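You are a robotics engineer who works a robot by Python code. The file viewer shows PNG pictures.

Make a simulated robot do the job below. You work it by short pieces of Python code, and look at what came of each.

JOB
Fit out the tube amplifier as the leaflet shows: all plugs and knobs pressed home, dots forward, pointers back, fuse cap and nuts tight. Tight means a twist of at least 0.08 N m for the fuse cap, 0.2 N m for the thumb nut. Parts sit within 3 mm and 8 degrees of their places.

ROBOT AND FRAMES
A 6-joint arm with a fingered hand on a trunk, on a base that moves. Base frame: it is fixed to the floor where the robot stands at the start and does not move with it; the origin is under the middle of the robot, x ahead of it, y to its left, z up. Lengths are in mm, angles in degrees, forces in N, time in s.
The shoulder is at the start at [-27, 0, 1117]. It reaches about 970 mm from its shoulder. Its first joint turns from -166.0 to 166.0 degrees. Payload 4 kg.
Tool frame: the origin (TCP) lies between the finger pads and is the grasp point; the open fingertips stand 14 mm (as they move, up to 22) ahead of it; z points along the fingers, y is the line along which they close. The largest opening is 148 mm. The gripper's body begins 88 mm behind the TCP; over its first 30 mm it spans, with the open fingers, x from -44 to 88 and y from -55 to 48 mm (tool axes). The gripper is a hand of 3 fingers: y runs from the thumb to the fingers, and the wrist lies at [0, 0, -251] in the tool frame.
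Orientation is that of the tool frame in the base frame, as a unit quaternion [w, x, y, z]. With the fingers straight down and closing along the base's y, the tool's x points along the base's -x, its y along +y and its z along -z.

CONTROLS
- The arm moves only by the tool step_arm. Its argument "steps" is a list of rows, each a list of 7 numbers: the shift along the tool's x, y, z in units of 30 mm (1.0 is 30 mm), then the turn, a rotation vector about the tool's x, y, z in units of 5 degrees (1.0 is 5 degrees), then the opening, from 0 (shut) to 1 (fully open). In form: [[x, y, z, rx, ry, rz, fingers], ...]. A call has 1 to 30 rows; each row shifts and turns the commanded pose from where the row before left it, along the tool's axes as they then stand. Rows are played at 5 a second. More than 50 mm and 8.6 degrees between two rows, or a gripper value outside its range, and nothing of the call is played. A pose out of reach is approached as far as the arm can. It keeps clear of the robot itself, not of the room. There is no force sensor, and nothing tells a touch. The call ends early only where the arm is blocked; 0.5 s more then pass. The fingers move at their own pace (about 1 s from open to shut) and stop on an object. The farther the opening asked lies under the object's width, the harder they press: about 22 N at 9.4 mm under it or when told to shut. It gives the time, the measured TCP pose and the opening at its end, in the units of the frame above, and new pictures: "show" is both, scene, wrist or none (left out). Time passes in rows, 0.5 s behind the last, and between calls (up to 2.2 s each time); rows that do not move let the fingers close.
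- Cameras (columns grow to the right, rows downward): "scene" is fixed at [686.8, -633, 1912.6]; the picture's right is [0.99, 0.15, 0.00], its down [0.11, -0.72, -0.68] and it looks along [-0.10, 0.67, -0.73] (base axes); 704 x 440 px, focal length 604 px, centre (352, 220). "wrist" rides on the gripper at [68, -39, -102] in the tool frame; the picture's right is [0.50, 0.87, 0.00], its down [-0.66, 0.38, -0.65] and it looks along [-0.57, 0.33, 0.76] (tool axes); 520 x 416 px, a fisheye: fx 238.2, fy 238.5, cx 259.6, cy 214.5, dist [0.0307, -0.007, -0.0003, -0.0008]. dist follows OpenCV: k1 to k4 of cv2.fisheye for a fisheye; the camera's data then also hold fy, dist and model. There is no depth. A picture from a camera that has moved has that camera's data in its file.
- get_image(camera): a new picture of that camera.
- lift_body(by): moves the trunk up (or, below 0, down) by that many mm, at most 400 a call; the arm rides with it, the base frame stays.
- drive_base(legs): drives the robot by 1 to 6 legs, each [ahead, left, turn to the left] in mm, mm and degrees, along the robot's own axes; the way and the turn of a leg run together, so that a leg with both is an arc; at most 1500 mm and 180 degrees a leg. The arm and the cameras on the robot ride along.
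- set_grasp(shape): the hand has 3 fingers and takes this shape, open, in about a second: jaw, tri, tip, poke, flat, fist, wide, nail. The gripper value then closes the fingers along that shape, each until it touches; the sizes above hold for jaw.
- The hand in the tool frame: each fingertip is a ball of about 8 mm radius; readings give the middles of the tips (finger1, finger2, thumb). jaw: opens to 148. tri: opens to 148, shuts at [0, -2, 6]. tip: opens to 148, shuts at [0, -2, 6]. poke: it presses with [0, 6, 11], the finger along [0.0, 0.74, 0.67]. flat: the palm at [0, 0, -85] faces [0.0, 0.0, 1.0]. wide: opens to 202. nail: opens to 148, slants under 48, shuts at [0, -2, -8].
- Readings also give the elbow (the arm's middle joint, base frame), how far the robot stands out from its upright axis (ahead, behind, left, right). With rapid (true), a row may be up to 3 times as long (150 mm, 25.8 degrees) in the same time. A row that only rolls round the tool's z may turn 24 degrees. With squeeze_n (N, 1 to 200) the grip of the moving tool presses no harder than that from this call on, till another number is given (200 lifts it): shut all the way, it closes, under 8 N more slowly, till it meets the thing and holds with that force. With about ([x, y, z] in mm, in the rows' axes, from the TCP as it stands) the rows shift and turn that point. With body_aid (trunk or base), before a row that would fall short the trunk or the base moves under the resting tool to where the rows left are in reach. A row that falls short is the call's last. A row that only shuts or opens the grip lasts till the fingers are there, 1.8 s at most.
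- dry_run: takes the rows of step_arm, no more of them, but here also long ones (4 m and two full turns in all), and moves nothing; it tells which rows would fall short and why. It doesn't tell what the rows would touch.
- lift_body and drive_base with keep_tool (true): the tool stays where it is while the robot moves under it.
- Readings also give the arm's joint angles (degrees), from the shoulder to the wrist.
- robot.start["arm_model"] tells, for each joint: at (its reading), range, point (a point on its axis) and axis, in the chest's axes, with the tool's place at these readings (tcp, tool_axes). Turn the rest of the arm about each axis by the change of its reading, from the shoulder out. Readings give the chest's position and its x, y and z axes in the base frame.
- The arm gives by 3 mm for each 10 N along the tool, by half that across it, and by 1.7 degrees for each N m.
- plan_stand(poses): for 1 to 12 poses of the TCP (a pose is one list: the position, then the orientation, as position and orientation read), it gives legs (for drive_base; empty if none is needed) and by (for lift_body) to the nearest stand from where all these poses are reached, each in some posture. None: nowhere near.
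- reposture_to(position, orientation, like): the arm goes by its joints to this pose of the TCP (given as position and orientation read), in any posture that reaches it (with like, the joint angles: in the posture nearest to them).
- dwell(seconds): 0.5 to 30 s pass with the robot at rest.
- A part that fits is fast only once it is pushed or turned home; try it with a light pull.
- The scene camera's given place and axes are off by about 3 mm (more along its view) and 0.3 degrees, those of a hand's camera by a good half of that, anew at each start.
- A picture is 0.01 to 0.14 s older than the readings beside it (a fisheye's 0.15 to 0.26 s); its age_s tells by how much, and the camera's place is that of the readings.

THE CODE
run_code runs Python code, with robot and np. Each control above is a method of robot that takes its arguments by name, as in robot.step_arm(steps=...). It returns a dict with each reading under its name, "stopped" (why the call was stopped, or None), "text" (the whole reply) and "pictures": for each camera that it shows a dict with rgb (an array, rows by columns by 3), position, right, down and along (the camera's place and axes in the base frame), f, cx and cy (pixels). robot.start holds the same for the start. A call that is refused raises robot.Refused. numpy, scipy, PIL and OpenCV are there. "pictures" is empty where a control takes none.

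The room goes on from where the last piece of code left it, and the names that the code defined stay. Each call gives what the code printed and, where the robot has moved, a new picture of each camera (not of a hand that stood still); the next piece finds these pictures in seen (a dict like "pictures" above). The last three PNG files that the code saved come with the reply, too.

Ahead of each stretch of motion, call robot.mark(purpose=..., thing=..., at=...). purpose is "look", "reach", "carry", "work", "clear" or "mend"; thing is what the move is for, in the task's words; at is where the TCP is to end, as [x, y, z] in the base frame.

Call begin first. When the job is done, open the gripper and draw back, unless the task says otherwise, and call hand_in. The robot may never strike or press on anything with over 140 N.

Request:
begin()

```text
The code runs in /workdir/runs/start0.
time: 0.0
position: [352.1, -211.0, 1014.3]
orientation: [0.0, 0.0, 1.0, 0.0]
width: 147.8
shape: jaw
fingertips: [[71.0, 41.8, 5.9], [-71.1, 40.7, 6.7], [-0.3, -82.2, 6.3]]
joint angles: [30.7, 10.5, 0.0, 113.6, 5.4, 49.1, -124.0]
elbow: [114.2, -53.0, 1462.5]
trunk travel left (down, up): [-267.0, 50.0]
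robot x, y, heading: [-1.6, 1.9, 0.2]
stands out: [435.0, 283.0, 337.0, 302.0]
chest position: [-56.1, -0.6, 1121.0]
chest axes: [[0.9901, 0.0, -0.1402], [0.0, 1.0, 0.0], [0.1402, 0.0, 0.9901]]
at 0 s; pictures: scene, wrist
```

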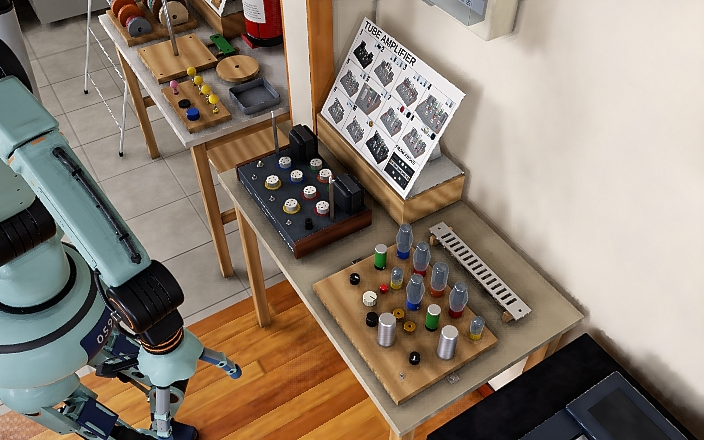

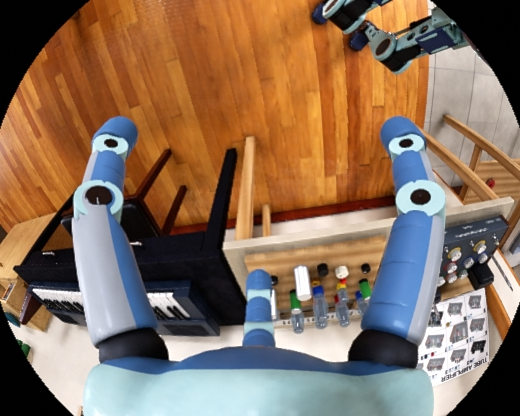

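```python
import numpy as np, cv2
from PIL import Image
s=robot.start
print(s.keys())
print(s['text'])
print(s['arm_model'])
for k,p in s['pictures'].items():
    print(k,{a:b for a,b in p.items() if a!='rgb'})
def crop(rgb,x0,y0,x1,y1,k,name):
    im=Image.fromarray(np.asarray(rgb)[y0:y1,x0:x1].astype(np.uint8)).resize(((x1-x0)*k,(y1-y0)*k),Image.LANCZOS); im.save(name)
sc=s['pictures']['scene']['rgb']
crop(sc,310,5,480,210,6,'a.png')
crop(sc,225,100,385,270,6,'b.png')
crop(sc,305,210,545,415,5,'c.png')
```

```text
dict_keys(['stopped', 'text', 'time', 'position', 'orientation', 'width', 'shape', 'fingertips', 'joint angles', 'elbow', 'trunk travel left (down, up)', 'robot x, y, heading', 'stands out', 'chest position', 'chest axes', 'pictures', 'arm_model'])
time: 0.0
position: [352.1, -211.0, 1014.3]
orientation: [0.0, 0.0, 1.0, 0.0]
width: 147.8
shape: jaw
fingertips: [[71.0, 41.8, 5.9], [-71.1, 40.7, 6.7], [-0.3, -82.2, 6.3]]
joint angles: [30.7, 10.5, 0.0, 113.6, 5.4, 49.1, -124.0]
elbow: [114.2, -53.0, 1462.5]
trunk travel left (down, up): [-267.0, 50.0]
robot x, y, heading: [-1.6, 1.9, 0.2]
stands out: [435.0, 283.0, 337.0, 302.0]
chest position: [-56.1, -0.6, 1121.0]
chest axes: [[0.9901, 0.0, -0.1402], [0.0, 1.0, 0.0], [0.1402, 0.0, 0.9901]]
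{'at': [30.71, 10.46, 0.0, 113.64, 5.44, 49.08, -124.03], 'range': [[-164.0, 164.0], [-84.0, 118.0], [0.0, 0.0], [2.0, 147.0], [-164.0, 164.0], [-115.0, 115.0], [-172.0, 172.0]], 'point': [[30.0, 0.0, -167.5], [30.0, 0.0, 0.0], [47.5, -10.4, 110.5], [120.6, -53.8, 361.3], [217.7, -111.5, 330.7], [385.0, -210.8, 199.0], [394.8, -210.8, 129.7]], 'axis': [[0.0, 0.0, -1.0], [0.5107, 0.8598, 0.0], [0.0, 0.0, 0.0], [0.5107, 0.8598, 0.0], [0.7119, -0.4228, -0.5607], [0.554, 0.8288, 0.0784], [0.1402, 0.0, -0.9901]], 'slides': [False, False, False, False, False, False, False], 'tcp': [420.1, -210.8, -49.2], 'tool_axes': [[-0.9901, 0.0, -0.1402], [0.0, 1.0, 0.0], [0.1402, 0.0, -0.9901]]}
scene {'position': array([ 686.8, -633. , 1912.6]), 'right': array([0.9885, 0.1512, 0.    ]), 'down': array([ 0.1106, -0.7231, -0.6818]), 'along': array([-0.1031,  0.674 , -0.7315]), 'f': 604.4, 'cx': 352.0, 'cy': 220.0, 'age_s': 0.042}
wrist {'position': array([ 284.8, -251.2, 1116.2]), 'right': array([-0.5002,  0.8659, -0.0014]), 'down': array([0.6542, 0.379 , 0.6545]), 'along': array([ 0.5672,  0.3265, -0.7561]), 'f': 238.2, 'cx': 259.6, 'cy': 214.5, 'fy': 238.5, 'dist': array([ 0.0307, -0.007 , -0.0003, -0.0008]), 'model': 'fisheye', 'age_s': 0.175}
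at 0 s; pictures: a.png, b.png, c.png
```

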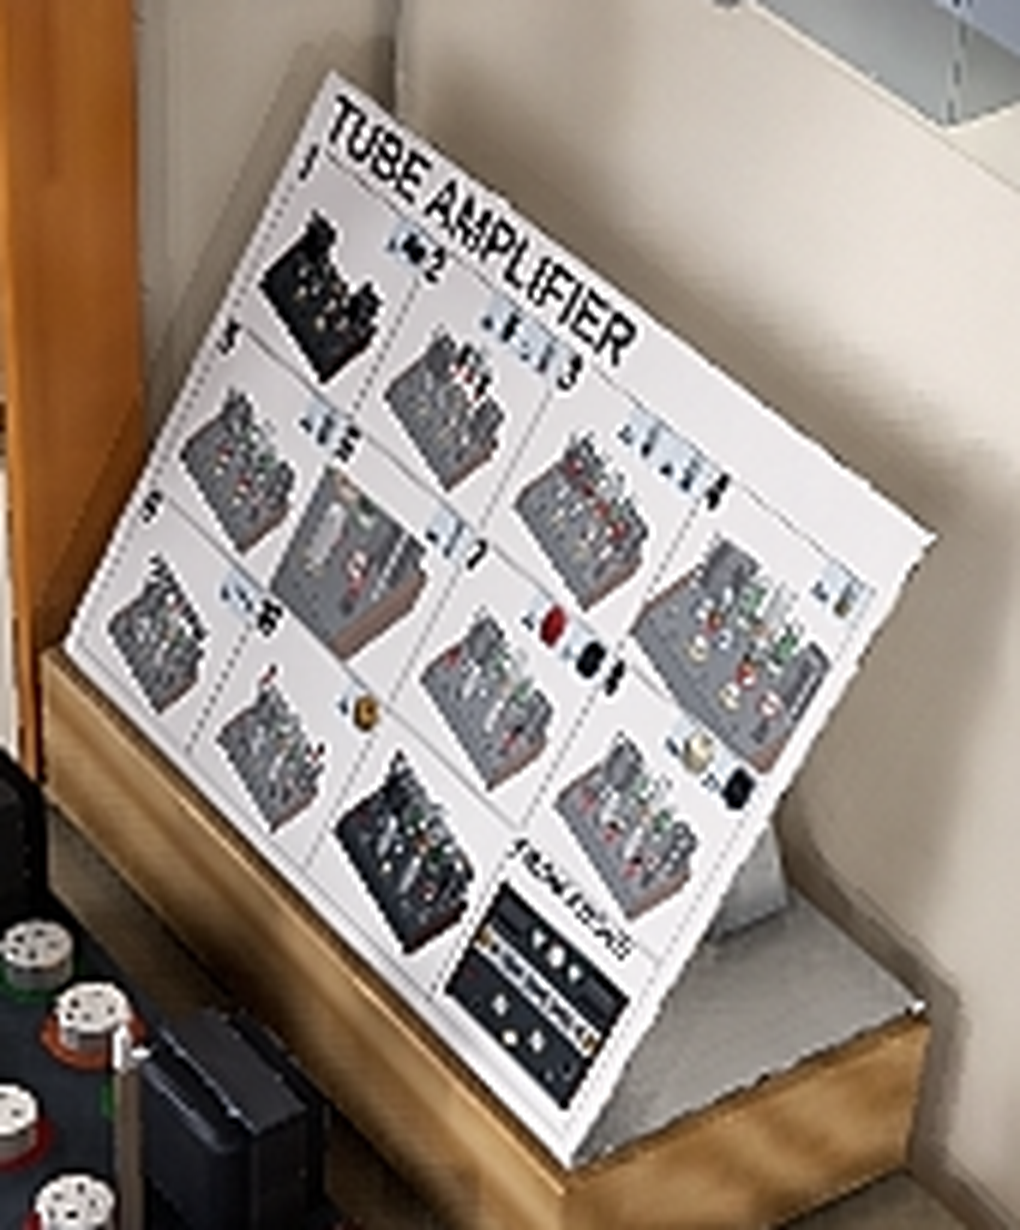

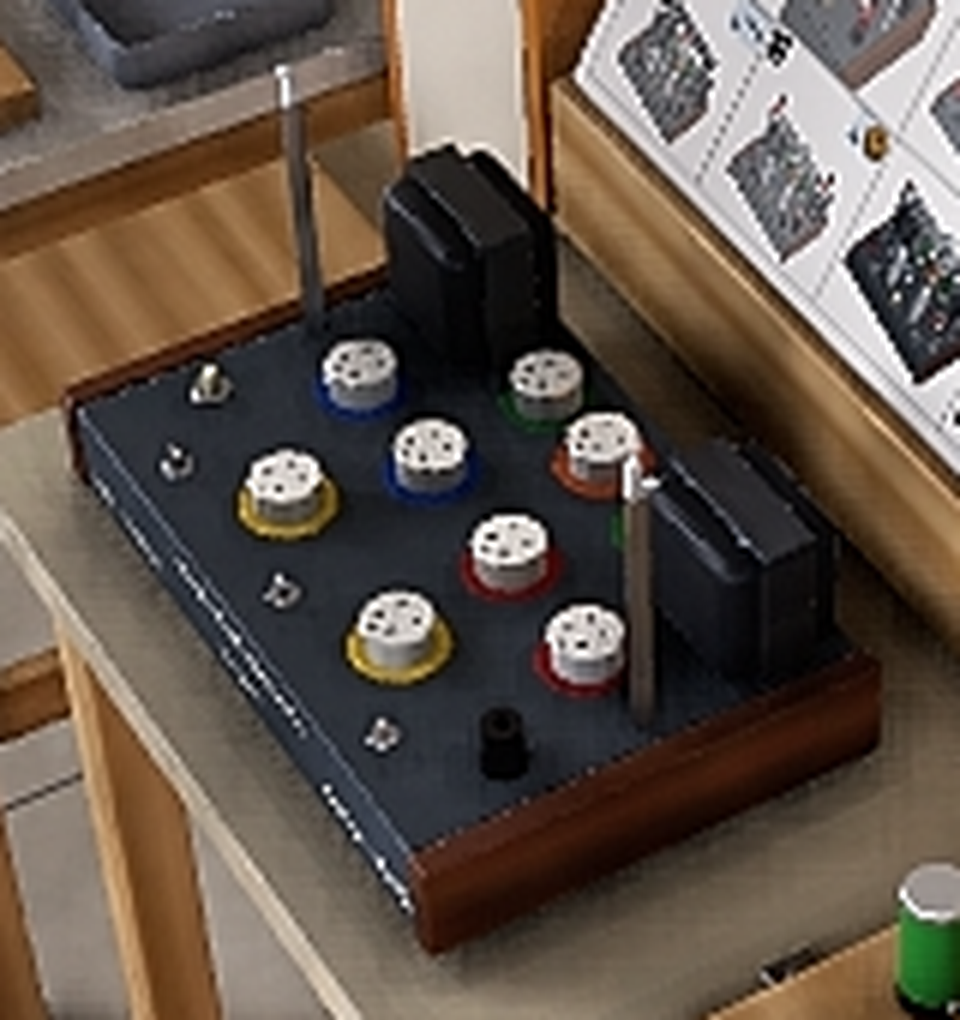

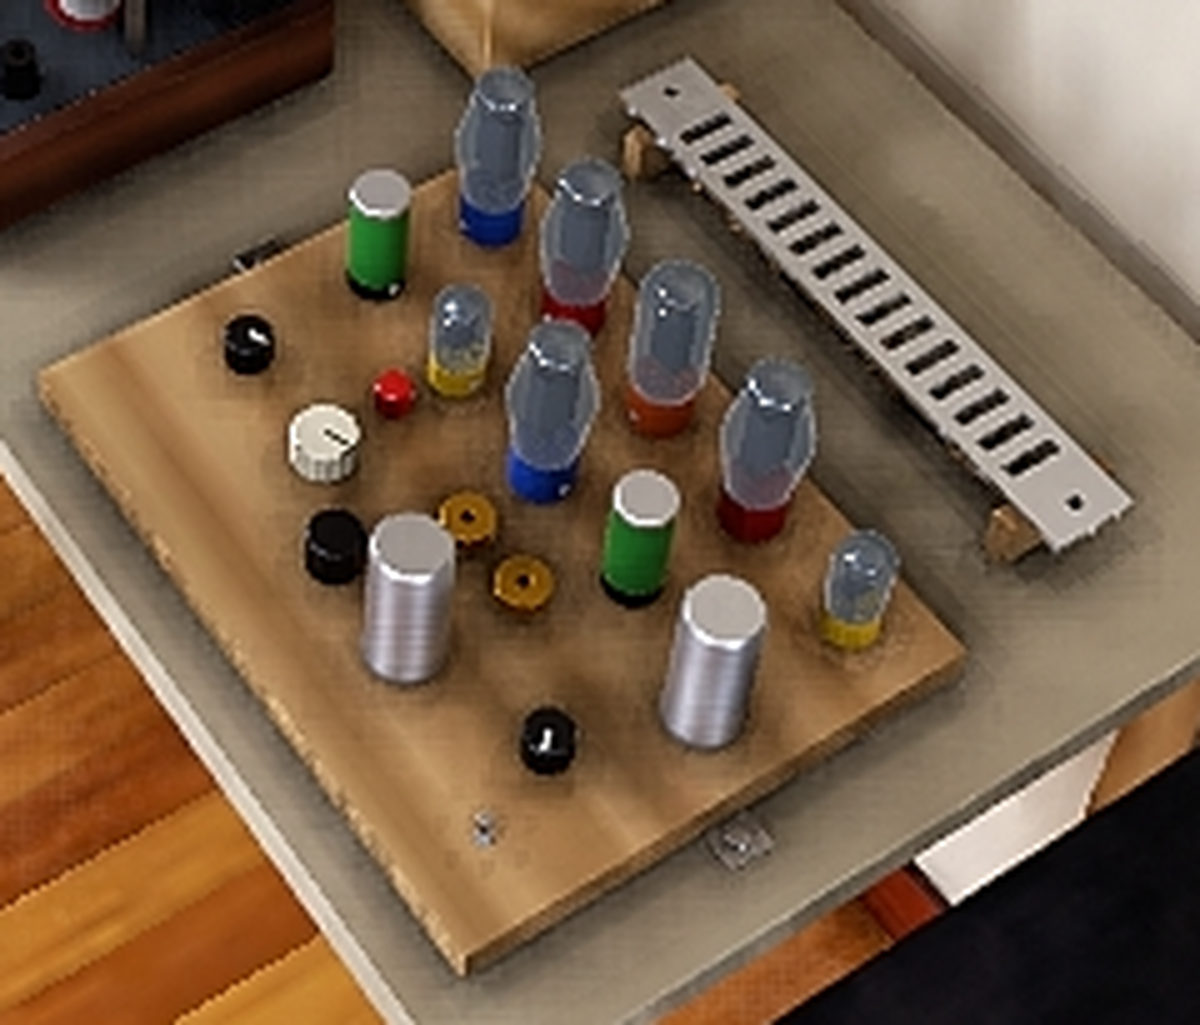

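```python
from scipy.spatial.transform import Rotation as Rot
def ray(p,u,v):
    if p.get('model')=='fisheye':
        x=(u-p['cx'])/p['f']; y=(v-p['cy'])/p['fy']; td=np.hypot(x,y); th=td; k=p['dist']
        for _ in range(20):
            f=th*(1+k[0]*th**2+k[1]*th**4+k[2]*th**6+k[3]*th**8)-td
            th-=f/(1+3*k[0]*th**2+5*k[1]*th**4+7*k[2]*th**6+9*k[3]*th**8)
        sx=np.sin(th)/max(td,1e-9)
        d=np.array([x*sx,y*sx,np.cos(th)])
    else:
        d=np.array([(u-p['cx'])/p['f'],(v-p['cy'])/p['f'],1.])
    d=d[0]*np.array(p['right'])+d[1]*np.array(p['down'])+d[2]*np.array(p['along'])
    return np.array(p['position'],float),d/np.linalg.norm(d)
def proj(p,P):
    P=np.asarray(P,float); d=P-np.array(p['position'])
    x=d@np.array(p['right']);y=d@np.array(p['down']);z=d@np.array(p['along'])
    if p.get('model')=='fisheye':
        r=np.hypot(x,y); th=np.arctan2(r,z);k=p['dist']
        td=th*(1+k[0]*th**2+k[1]*th**4+k[2]*th**6+k[3]*th**8)
        s_=td/np.maximum(r,1e-9)
        return np.stack([p['cx']+p['f']*x*s_,p['cy']+p['fy']*y*s_],-1)
    return np.stack([p['cx']+p['f']*x/z,p['cy']+p['f']*y/z],-1)
def onz(p,u,v,z):
    o,d=ray(p,u,v); return o+d*(z-o[2])/d[2]
def tri(obs):
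    A=np.zeros((3,3));b=np.zeros(3);rs=[]
    for p,u,v in obs:
        o,d=ray(p,u,v);M=np.eye(3)-np.outer(d,d);A+=M;b+=M@o;rs.append((o,M))
    X=np.linalg.solve(A,b)
    return X,[round(float(np.linalg.norm(M@(X-o))),1) for o,M in rs]
np.set_printoptions(precision=1,suppress=True,linewidth=160)
S0=s['pictures']['scene'];W0=s['pictures']['wrist']
crop(W0['rgb'],215,190,520,390,4,'a.png')
ims=[robot.get_image(camera='scene') for i in range(12)]
print(ims[0].keys())
st=np.array([r['pictures']['scene']['rgb'] for r in ims]).astype(float)
print(st.std(0).mean())
SA=dict(S0);SA['rgb']=st.mean(0)
crop(SA['rgb'],0,0,704,440,2,'b.png')
```

```text
dict_keys(['stopped', 'text', 'taken', 'pictures'])
0.7270638463737883
at 0 s; pictures: a.png, b.png
```

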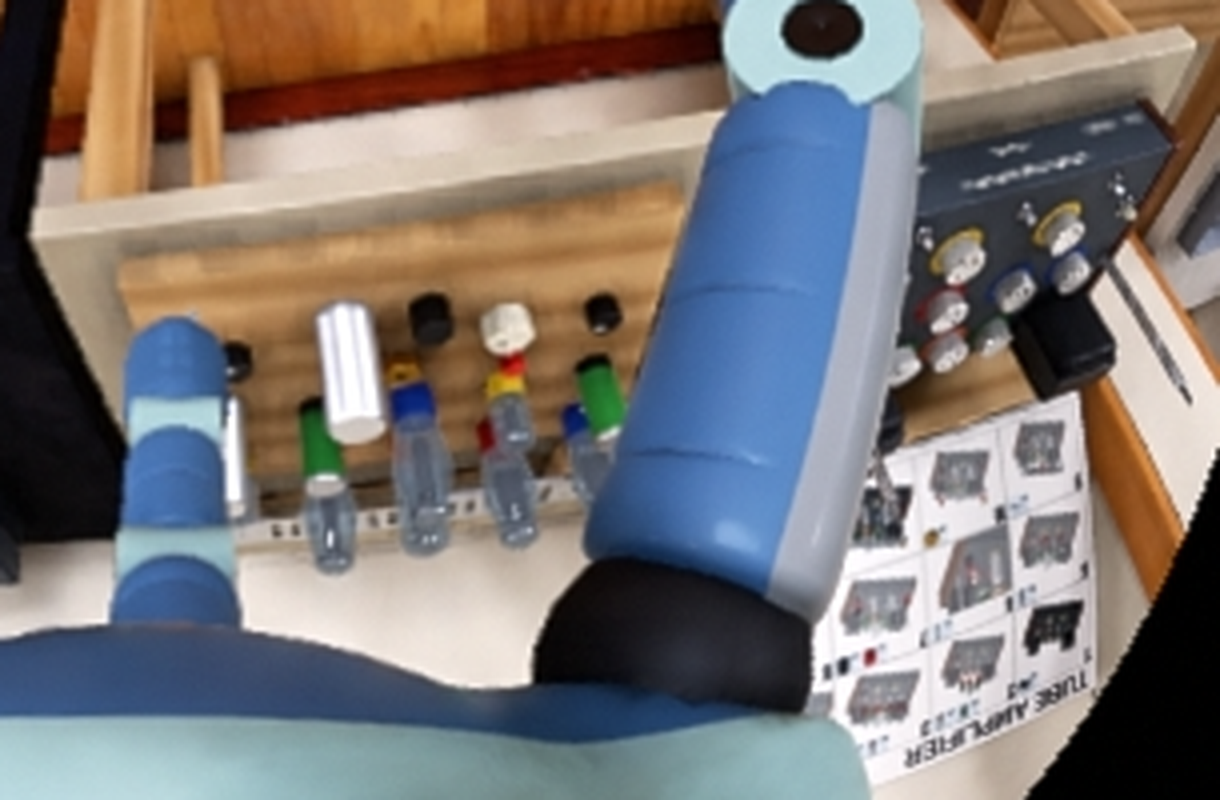

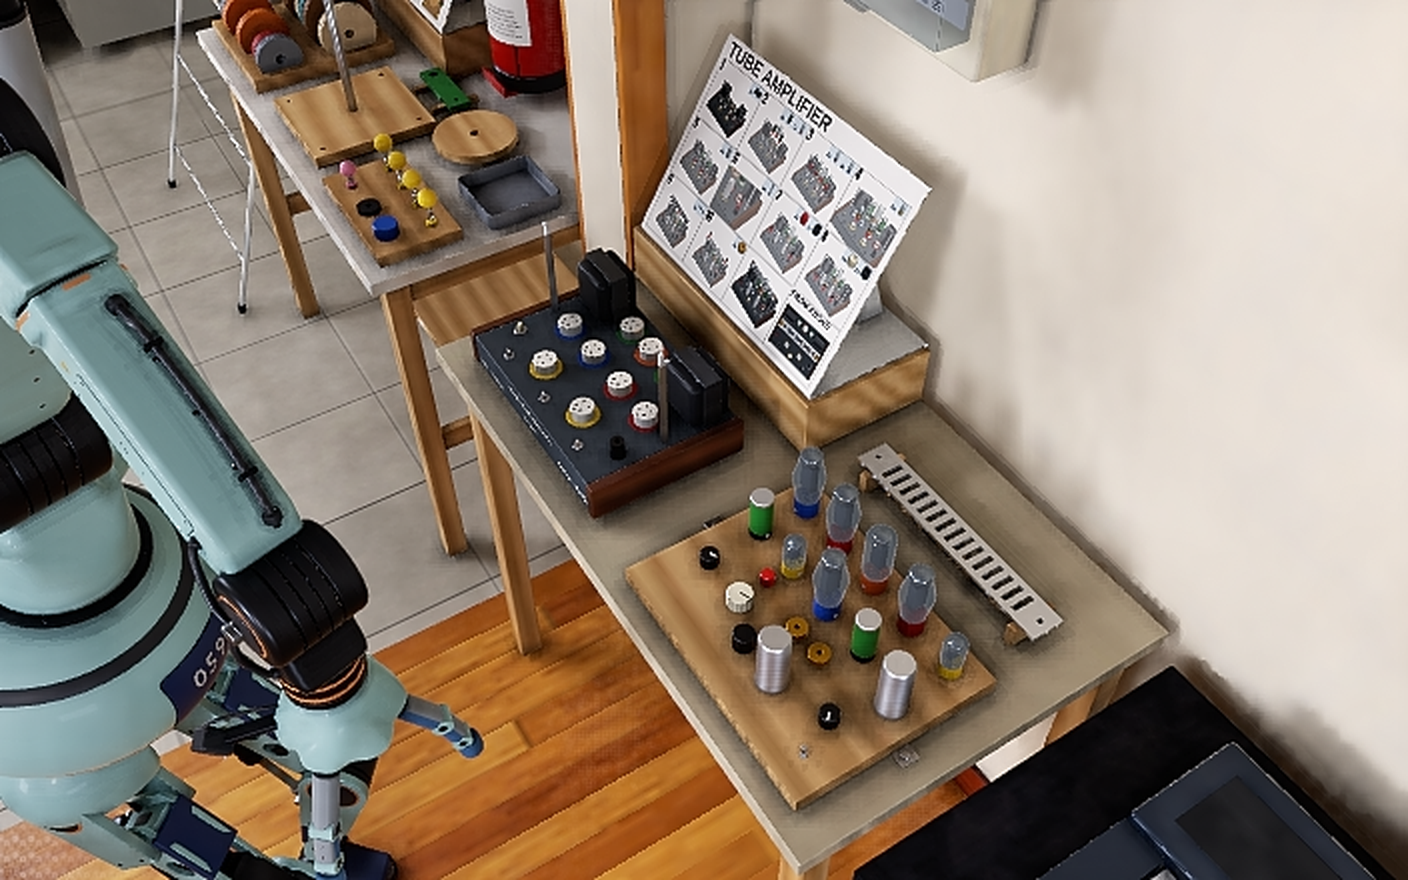

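```python
pairs={'tblFR':((400,436),(215+32/4,190+235/4)),'tblFL':((218,174),(215+1195/4,190+45/4)),
'cream':((305+325/5,210+432/5),(215+510/4,190+333/4)),
'shield1':((305+412/5,210+542/5),(215+357/4,190+428/4)),
'green2':((305+646/5,210+497/5),(215+325/4,190+485/4)),
'yelL':((225+285/6,100+470/6),(215+1066/4,190+237/4)),
'yelR':((225+397/6,100+613/6),(215+965/4,190+265/4)),
'postL':((225+283/6,100+68/6),(215+1188/4,190+402/4)),
'leafTL':((310+333/6,5+70/6),(215+1098/4,190+692/4)),
'trayFR':((305+463/5,210+958/5),(215+120/4,190+285/4)),
'blueTop':((305+558/5,210+340/5),(215+425/4,190+540/4)),
}
for k,(a,b) in pairs.items(): print(k,*tri([(S0,*a),(W0,*b)]))
```

```text
tblFR [ 705.  -114.5  739.6] [3.8, 3.8]
tblFL [122.5 559.9 745.2] [3.3, 3.3]
cream [604.5 180.3 778. ] [1.2, 1.2]
shield1 [652.8  80.8 846.3] [1.3, 1.3]
green2 [749.  131.2 829.2] [0.5, 0.5]
yelL [304.7 491.4 816.7] [3.3, 3.3]
yelR [372.2 412.8 815.9] [3.1, 3.1]
postL [291.  600.7 952.3] [3.8, 3.8]
leafTL [ 495.8  850.2 1104. ] [0.6, 0.6]
trayFR [692.5 -57.7 765.1] [1.4, 1.4]
blueTop [703.6 170.9 881.4] [0.5, 0.5]
at 0 s; pictures: none, as the robot has not moved
```

```python
a=onz(S0,400,436,745);b=onz(S0,218,174,745);c=onz(S0,585,316,745)
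print(a,b,c)
d=(b-a)/np.linalg.norm(b-a); ang=np.degrees(np.arctan2(-d[0],d[1]));print(ang, np.degrees(np.arctan2(*(c-a)[1::-1])))
TH=np.radians(41.0)
RT=Rot.from_euler('z',TH).as_matrix()
def t2b(P): return np.asarray(P,float)@RT.T
def b2t(P): return np.asarray(P,float)@RT
print(b2t(a),b2t(b),b2t(c))
def topdown(p,z,x0,x1,y0,y1,k=2,grid=50,name=None):
    xs=x1-(np.arange(int((x1-x0)*k))+.5)/k; ys=y1-(np.arange(int((y1-y0)*k))+.5)/k
    X,Y=np.meshgrid(xs,ys,indexing='ij')
    P=t2b(np.stack([X,Y,np.full_like(X,z)],-1))
    uv=proj(p,P).astype(np.float32)
    off=0.5 if p.get('model')!='fisheye' else 0.0
    im=cv2.remap(np.asarray(p['rgb']).astype(np.float32),uv[...,0]-off,uv[...,1]-off,cv2.INTER_CUBIC).clip(0,255).astype(np.uint8).copy()
    if grid:
        for x in np.arange(np.ceil(x0/grid)*grid,x1,grid):
            r=int((x1-x)*k); cv2.line(im,(0,r),(12,r),(0,255,255),1); cv2.putText(im,str(int(x)),(14,r+4),0,0.4,(0,255,255),1)
            for y in np.arange(np.ceil(y0/grid)*grid,y1,grid):
                cv2.drawMarker(im,(int((y1-y)*k),r),(0,255,255),0,5,1)
        for y in np.arange(np.ceil(y0/grid)*grid,y1,grid):
            cc=int((y1-y)*k); cv2.putText(im,str(int(y)),(cc-10,12),0,0.4,(0,255,255),1)
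    if name: Image.fromarray(im).save(name)
    return im
topdown(SA,763,430,980,-560,-60,2.2,50,'a.png')
topdown(SA,816,430,830,-60,400,2.6,50,'b.png')
src=np.float32([[310+333/6,5+70/6],[310+938/6,5+538/6],[310+570/6,5+1168/6],[310+63/6,5+645/6]])-0.5
H=cv2.getPerspectiveTransform(src,np.float32([[0,0],[1300,0],[1300,1000],[0,1000]]))
Image.fromarray(cv2.warpPerspective(SA['rgb'].astype(np.float32),H,(1300,1000),flags=cv2.INTER_CUBIC).clip(0,255).astype(np.uint8)).save('c.png')
```

```text
[ 704.7 -121.   745. ] [118.7 561.9 745. ] [1097.7  225.4  745. ]
40.630450065126034 41.39834264885705
[ 452.4 -553.7  745. ] [458.2 346.2 745. ] [ 976.4 -550.   745. ]
at 0 s; pictures: a.png, b.png, c.png
```

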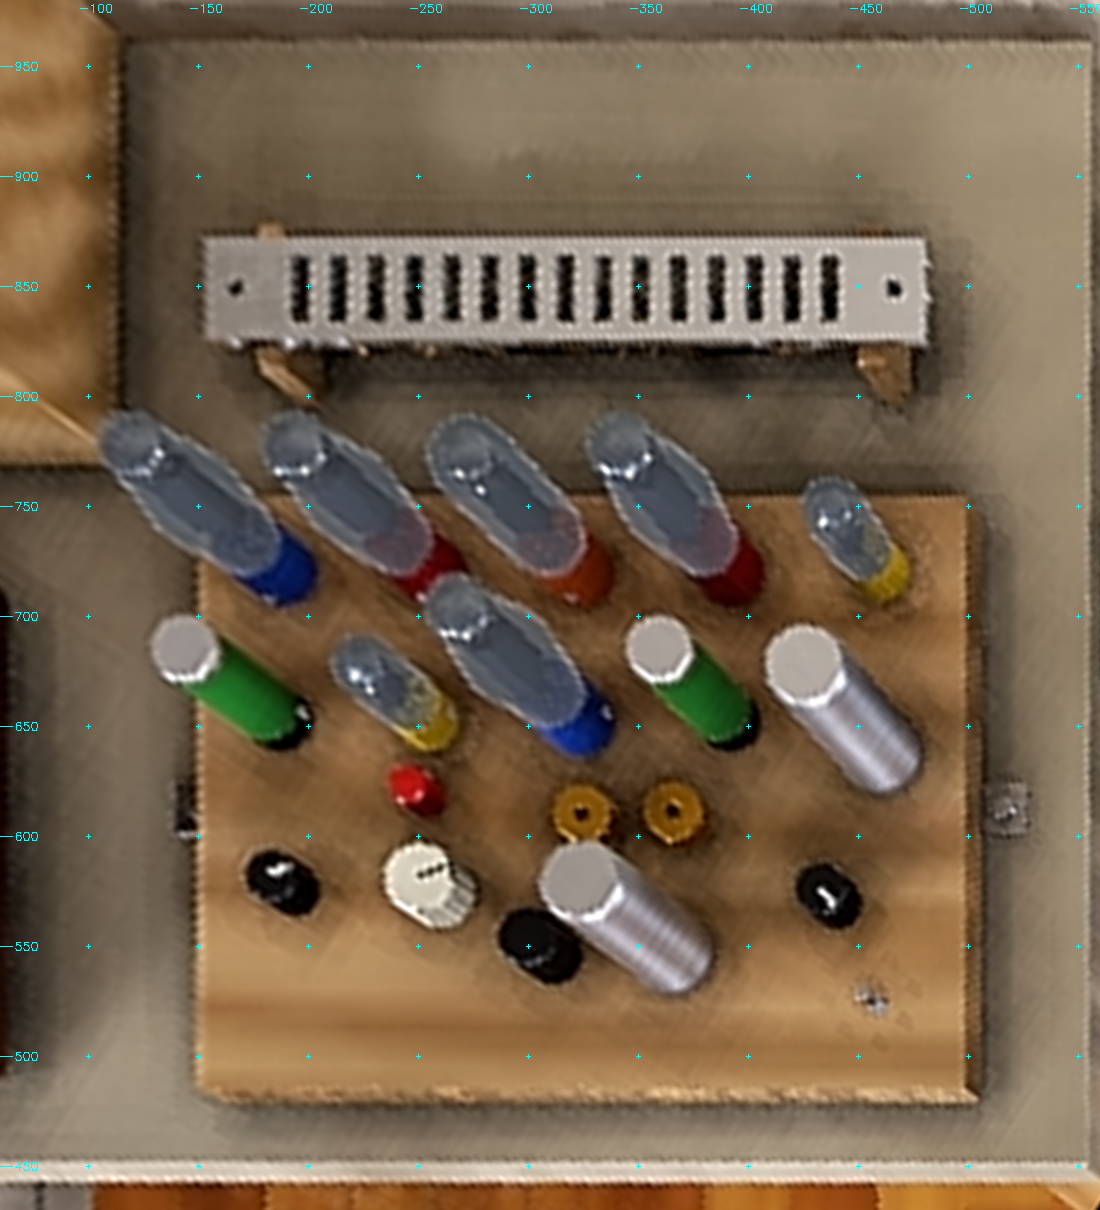

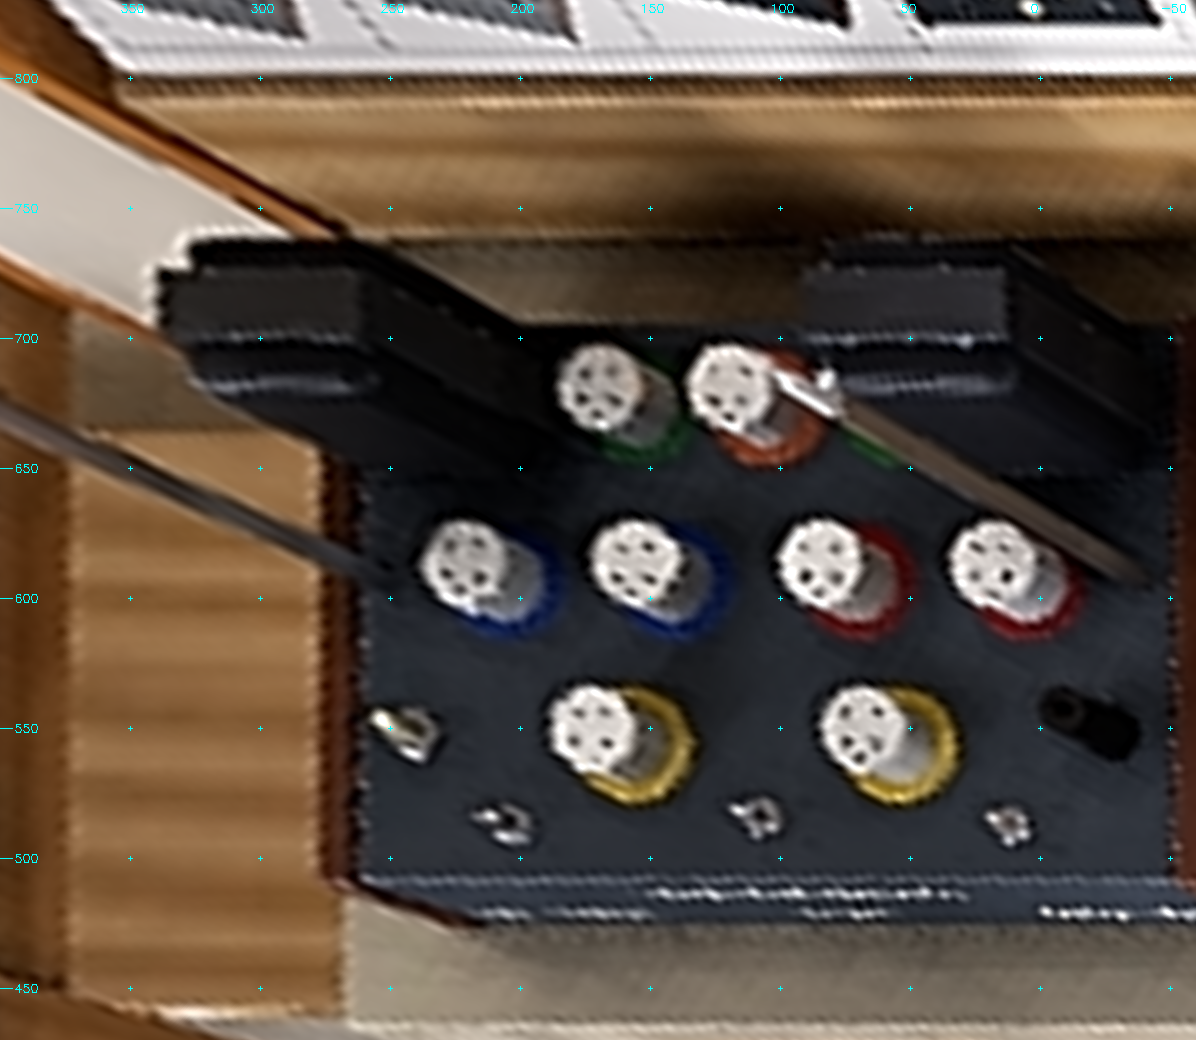

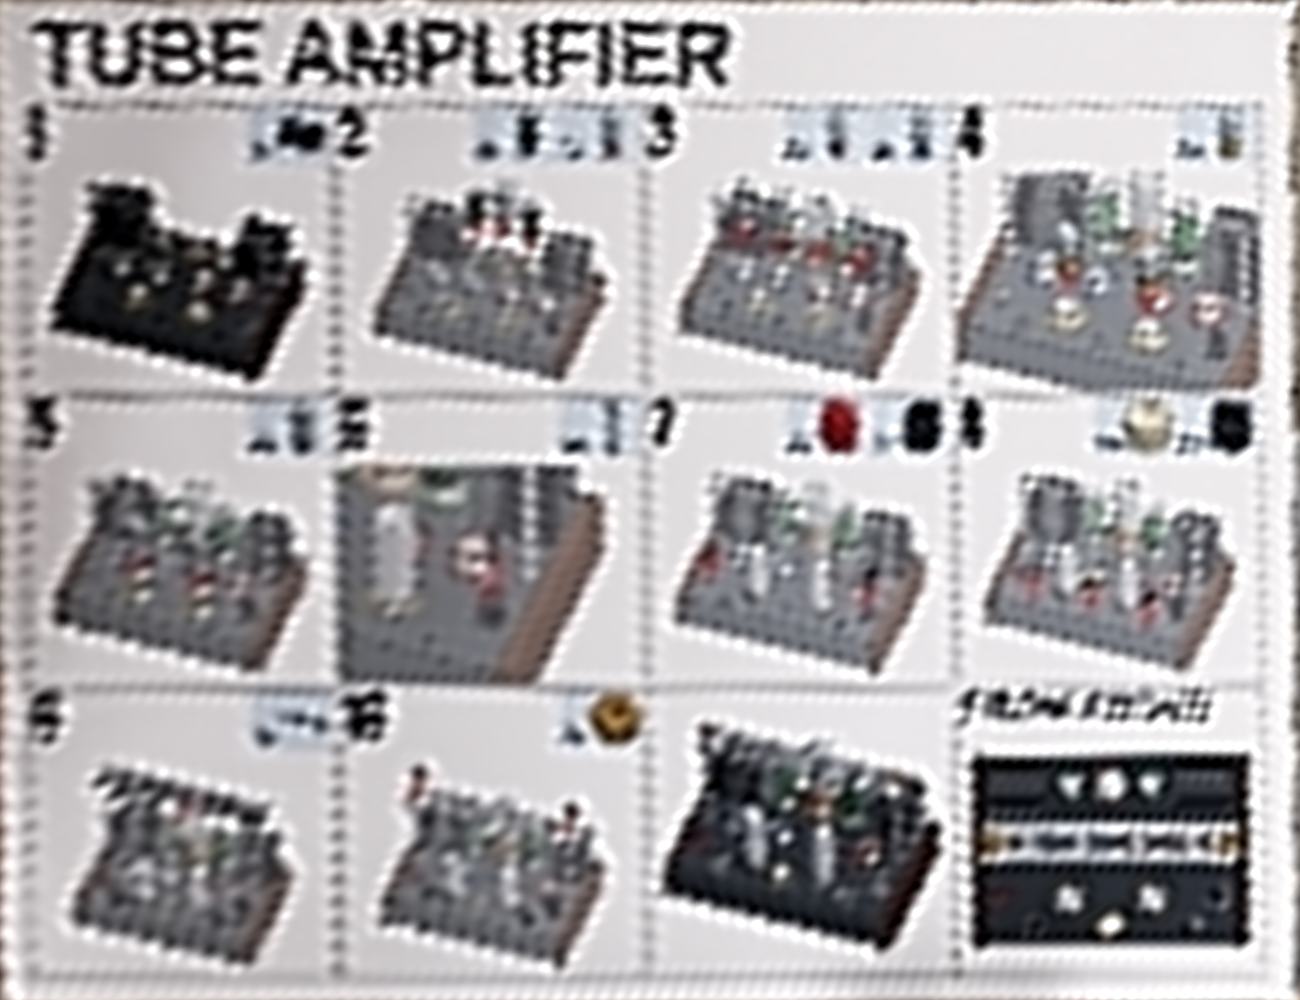

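```python
def Rdown(yaw):
    # yaw: table-frame heading (deg) in which the wrist camera looks
    return Rot.from_euler('z',yaw+41-29.9,degrees=True)*Rot.from_quat([0,1,0,0])
def q_wxyz(R): q=R.as_quat(); return [float(q[3]),float(q[0]),float(q[1]),float(q[2])]
def R_of(q): return Rot.from_quat([q[1],q[2],q[3],q[0]])
for uv in [(320,14),(357,42),(385,50),(430,35)]: print(uv,onz(W0,*uv,20))
print(tri([(S0,185,432),(W0,357,42)]))
poses=[list(t2b(P))+q_wxyz(Rdown(0)) for P in [(720,-460,810),(835,-325,790),(607,255,1000),(513,205,820),(525,-455,780),(570,-190,780),(680,105,980),(513,5,820),(560,-100,1050)]]
r=robot.plan_stand(poses=[[float(x) for x in p] for p in poses]);print(r['text'])
crop(SA['rgb'],0,60,280,440,3,'a.png')
crop(W0['rgb'],0,0,520,416,2,'b.png')
```

```text
(320, 14) [  40.2 -107.5   20. ]
(357, 42) [42.4 93.6 20. ]
(385, 50) [-18.7 221.3  20. ]
(430, 35) [-256.4  357.4   20. ]
(array([ 69.2,  57.9, 137.9]), [1.5, 1.5])
legs: [[300.0, 75.0, 0.0], [0.0, 0.0, 15.0]]
by: 0.0
at 0 s; pictures: scene, wrist, a.png, b.png
```

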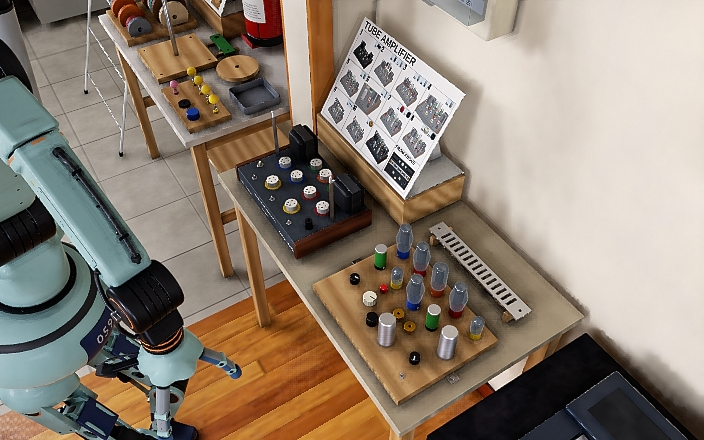

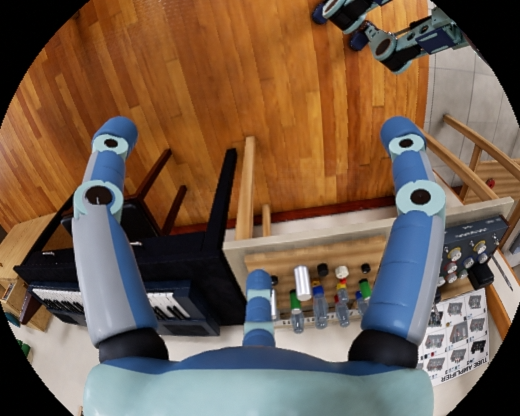

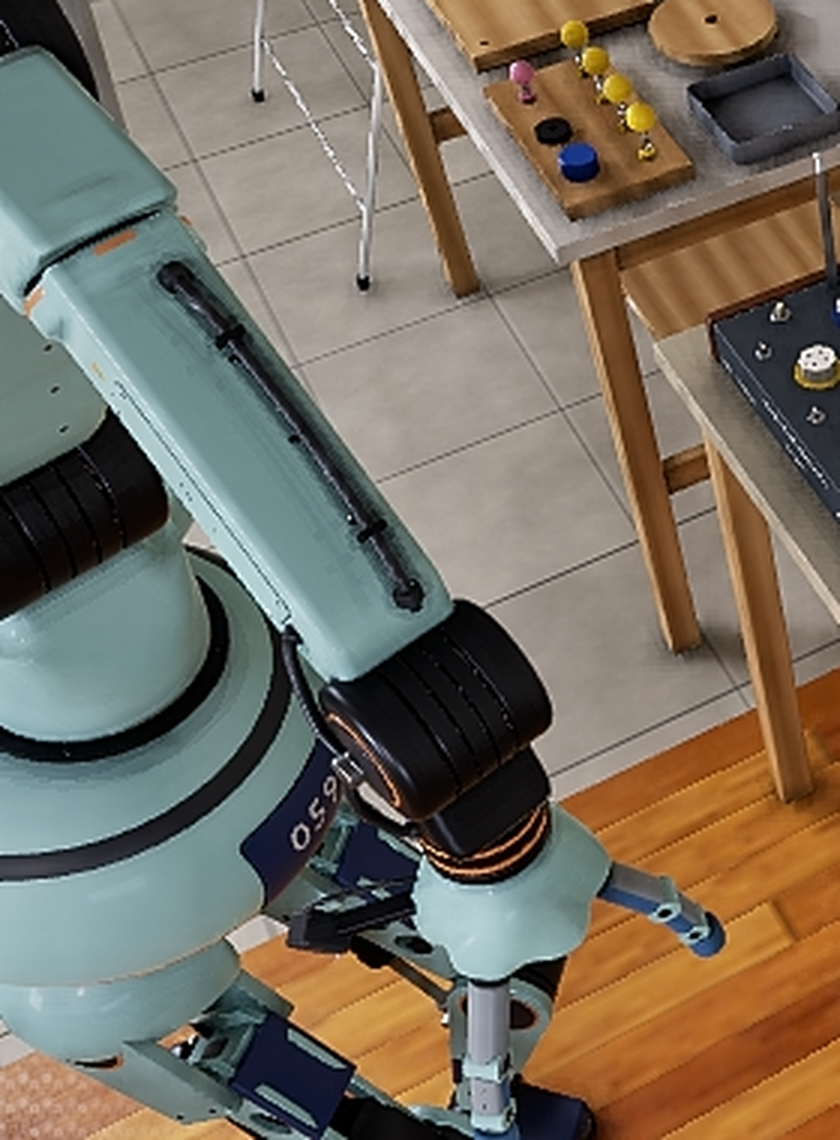

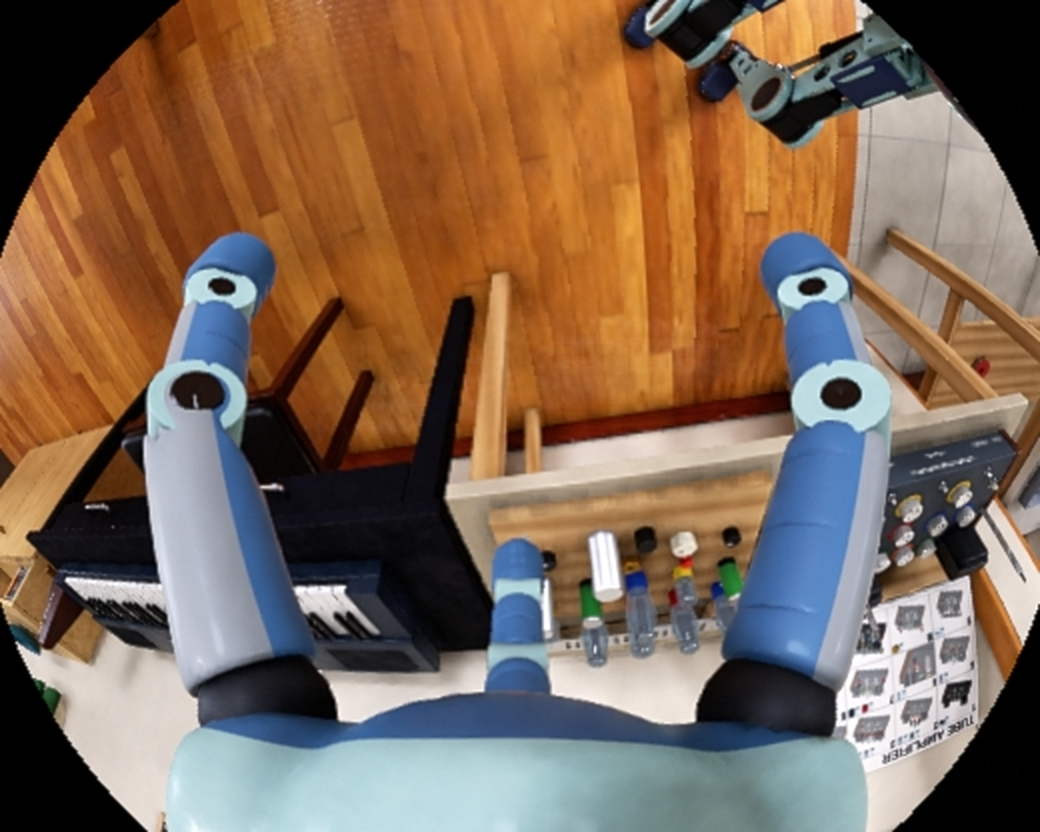

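```python
AM=s['arm_model']
def fk(q,chest_p,chest_R):
    p=np.array(AM['tcp'],float);R=np.array(AM['tool_axes']).T
    for i in range(6,-1,-1):
        ax=np.array(AM['axis'][i]);n=np.linalg.norm(ax)
        if n<1e-6: continue
        Ri=Rot.from_rotvec(ax/n*np.radians(q[i]-AM['at'][i])).as_matrix();o=np.array(AM['point'][i])
        p=o+Ri@(p-o);R=Ri@R
    return chest_p+chest_R@p,chest_R@R
from scipy.optimize import least_squares
def ik(P,R,q0,cp,cR):
    def f(x):
        p,Rm=fk(np.insert(x,2,0),cp,cR)
        return np.r_[p-P,Rot.from_matrix(Rm@R.as_matrix().T).as_rotvec()*300]
    r=least_squares(f,np.delete(np.array(q0,float),2));return np.insert(r.x,2,0),np.linalg.norm(r.fun)
cp0=np.array(s['chest position']);cR0=np.array(s['chest axes']).T
print(fk(s['joint angles'],cp0,cR0))
im=cv2.resize(SA['rgb'][60:440,0:280].astype(np.uint8),None,fx=3,fy=3,interpolation=cv2.INTER_CUBIC)
for dz,r,col in [(-167,110,(255,0,0)),(-230,170,(255,255,0)),(-300,180,(0,255,0)),(-380,150,(255,0,255))]:
    a=np.linspace(0,2*np.pi,90);P=cp0+(np.stack([30+r*np.cos(a),r*np.sin(a),0*a+dz],-1))@cR0.T
    uv=(proj(S0,P)-[0,60])*3
    cv2.polylines(im,[uv.astype(np.int32)],True,col,1)
Image.fromarray(im).save('a.png')
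for bx,by in [(230,-130),(250,-130)]:
    Rz=RT;cp=t2b([bx,by,0])+Rz@cp0;cR=Rz@cR0
    for P in [(720,-460,810),(720,-460,1000),(835,-325,790),(835,-325,1000),(607,255,1000),(513,205,820),(525,-455,780),(570,-190,780),(680,105,1050),(513,5,820),(560,-100,1080)]:
        q,e=ik(t2b(P),Rdown(0),[0,20,0,100,0,50,-60],cp,cR);print(bx,P,q,round(e,1))
```

```text
(array([ 353. , -211.5, 1013.3]), array([[-1., -0., -0.],
       [-0.,  1., -0.],
       [ 0., -0., -1.]]))
230 (720, -460, 810) [ 32.4  52.2   0.   75.8   6.1  45.4 -96.5] 0.0
230 (720, -460, 1000) [ 33.8  36.4   0.   72.1   4.9  64.8 -95.7] 0.0
230 (835, -325, 790) [ 17.   60.7   0.   58.7   3.   52.9 -78.7] 0.0
230 (835, -325, 1000) [ 17.8  44.5   0.   54.9   2.6  72.9 -78.5] 0.0
230 (607, 255, 1000) [-45.4  29.1   0.   87.3  -6.7  58.1 -11.4] 0.0
230 (513, 205, 820) [-47.   36.5   0.  113.5 -14.   25.1  -0.7] 0.0
230 (525, -455, 780) [  44.5   41.8    0.   112.3   16.    20.9 -119.3] 0.0
230 (570, -190, 780) [  9.   34.7   0.  128.7   8.3   8.8 -77.2] 0.0
230 (680, 105, 1050) [-27.8  20.7   0.   90.2  -4.2  62.  -30.5] 0.0
230 (513, 5, 820) [-23.4  26.9   0.  136.  -18.4  10.2 -18.8] 0.0
230 (560, -100, 1080) [ -5.4  -6.4   0.  121.9  -0.9  56.5 -54.3] 0.0
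250 (720, -460, 810) [ 33.4  50.1   0.   80.7   6.5  42.7 -98.1] 0.0
250 (720, -460, 1000) [ 34.9  33.8   0.   77.1   5.2  62.5 -97.1] 0.0
250 (835, -325, 790) [ 17.5  57.6   0.   65.8   3.2  49.  -79.6] 0.0
250 (835, -325, 1000) [ 18.3  40.6   0.   62.4   2.7  69.3 -79.2] 0.0
250 (607, 255, 1000) [-46.9  27.3   0.   90.8  -7.   56.6  -9.6] 0.0
250 (513, 205, 820) [-48.9  35.7   0.  116.2 -15.4  23.5   2.6] 0.0
250 (525, -455, 780) [  46.3   41.     0.   115.1   18.    19.2 -123.1] 0.0
250 (570, -190, 780) [  9.5  33.9   0.  132.3  12.6   6.1 -82.1] 0.0
250 (680, 105, 1050) [-28.9  18.2   0.   94.4  -4.5  60.4 -29.2] 0.0
250 (513, 5, 820) [-24.8  26.1   0.  139.3 -24.8   8.1 -10.9] 0.0
250 (560, -100, 1080) [ -5.8  -9.3   0.  125.2  -1.   56.1 -53.9] 0.0
at 0 s; pictures: a.png
```

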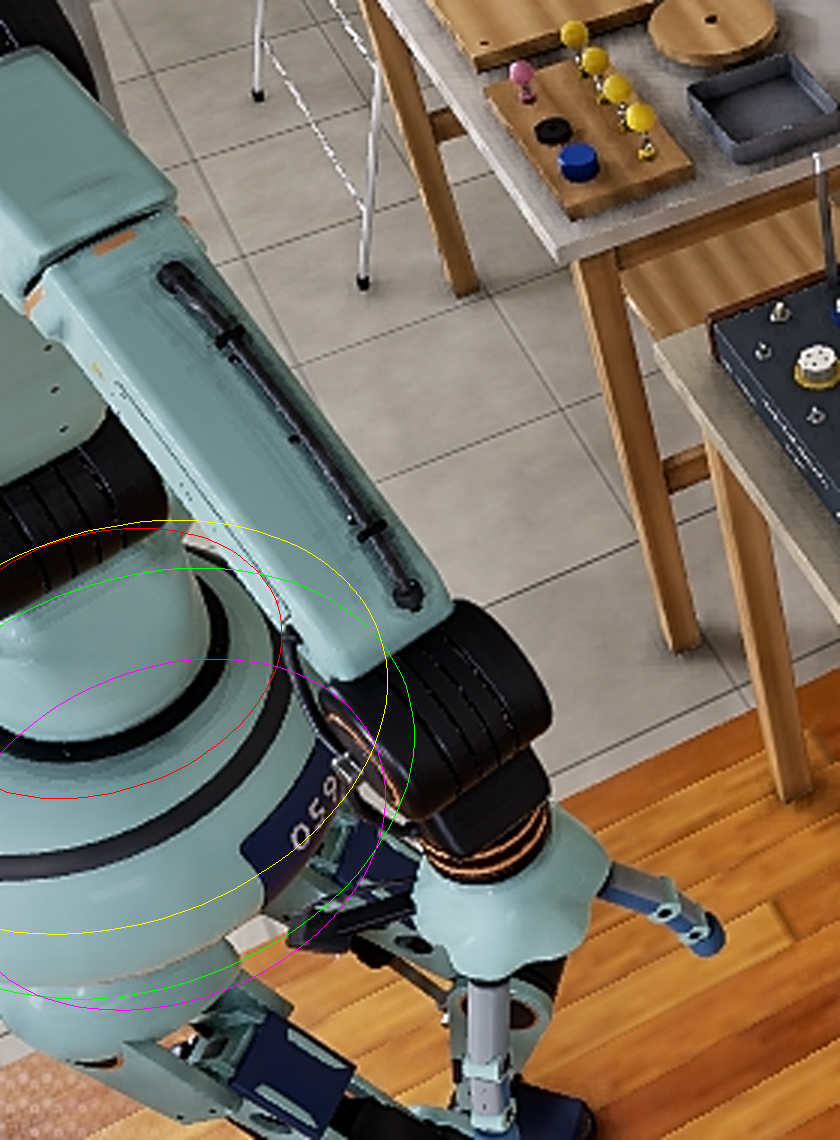

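```python
goal=t2b([205,-130,0])[:2];th=TH
V=np.array([[np.sin(th)/th,-(1-np.cos(th))/th],[(1-np.cos(th))/th,np.sin(th)/th]])
al=np.linalg.solve(V,goal);print(goal,al)
robot.mark(purpose='reach',thing='green capacitor on the parts tray',at=[float(x) for x in t2b([557,-341,1014])])
r=robot.drive_base(legs=[[float(al[0]),float(al[1]),41.0]]);print(r['text'])
print(b2t([*r['robot x, y, heading'][:2],0]),b2t(r['position']))
```

```text
[240.   36.4] [242.7 -51.1]
time: 2.4
position: [643.7, 105.7, 1014.4]
orientation: [0.0, -0.349, 0.937, 0.0]
width: 147.8
shape: jaw
fingertips: [[71.0, 41.8, 5.9], [-71.1, 40.7, 6.7], [-0.3, -82.2, 6.3]]
joint angles: [30.7, 10.5, 0.0, 113.6, 5.4, 49.1, -124.0]
elbow: [360.6, 67.9, 1462.6]
trunk travel left (down, up): [-267.0, 50.0]
robot x, y, heading: [239.7, 37.0, 40.7]
stands out: [435.0, 284.0, 337.0, 302.0]
chest position: [194.7, -0.8, 1120.8]
chest axes: [[0.7492, 0.6475, -0.1395], [-0.6539, 0.7566, 0.0001], [0.1056, 0.0912, 0.9902]]
[ 205.2 -129.3    0. ] [ 555.2 -342.5 1014.4]
at 2 s; pictures: scene, wrist
```

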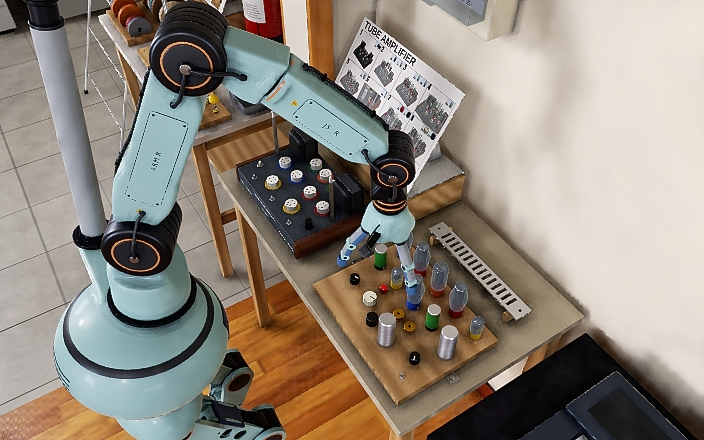

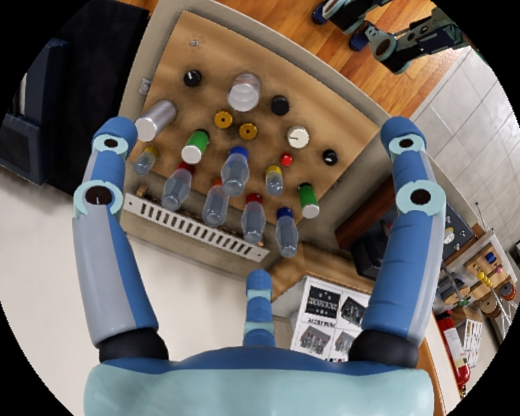

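```python
V_={}
def snap(name,n=3,cam='wrist'):
    ps=[robot.get_image(camera=cam)['pictures'][cam] for i in range(n)]
    p=dict(ps[-1]);p['rgb']=np.mean([q['rgb'] for q in ps],0);V_[name]=p;return p
def zoom(p,x0,y0,x1,y1,k,name,pts=None,lines=None,step=10,gamma=1.0):
    rgb=np.asarray(p['rgb']).astype(np.float32)
    if gamma!=1: rgb=255*(rgb/255)**gamma
    off=0.5 if p.get('model')!='fisheye' else 0.0
    M=np.float32([[1/k,0,x0-off+0.5/k],[0,1/k,y0-off+0.5/k]])
    im=cv2.warpAffine(rgb,M,(int((x1-x0)*k),int((y1-y0)*k)),flags=cv2.INTER_CUBIC|cv2.WARP_INVERSE_MAP).clip(0,255).astype(np.uint8).copy()
    if lines is not None:
        for L in lines:
            uv=(proj(p,t2b(L))-[x0,y0])*k-0.5
            cv2.polylines(im,[(uv*16).astype(np.int32)],False,(255,0,255),1,cv2.LINE_AA,4)
    if pts is not None:
        for P in pts:
            uv=(proj(p,t2b(P))-[x0,y0])*k
            cv2.drawMarker(im,(int(uv[0]),int(uv[1])),(0,255,255),0,9,1)
    if name: Image.fromarray(im).save(name)
    return im
W1=snap('W1');S1=snap('S1',3,'scene')
print({a:b for a,b in W1.items() if a!='rgb'})
for i in range(3):
    p=robot.get_image(camera='wrist')['pictures']['wrist'];print(repr(p['position'].tolist()),p['along'].tolist())
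zoom(W1,120,20,360,270,5,'a.png')
zoom(W1,280,270,380,370,8,'b.png')
zoom(S1,320,120,450,300,6,'c.png')
```

```text
{'position': array([ 618.2,   31.1, 1116. ]), 'right': array([-0.9,  0.3, -0. ]), 'down': array([0.2, 0.7, 0.7]), 'along': array([ 0.2,  0.6, -0.8]), 'f': 238.2, 'cx': 259.6, 'cy': 214.5, 'fy': 238.5, 'dist': array([ 0., -0., -0., -0.]), 'model': 'fisheye', 'age_s': 0.181}
[618.2, 31.1, 1116.0] [0.2158, 0.6179, -0.756]
[618.2, 31.1, 1116.0] [0.2158, 0.6179, -0.756]
[618.2, 31.1, 1116.0] [0.2158, 0.6179, -0.756]
at 2 s; pictures: a.png, b.png, c.png
```

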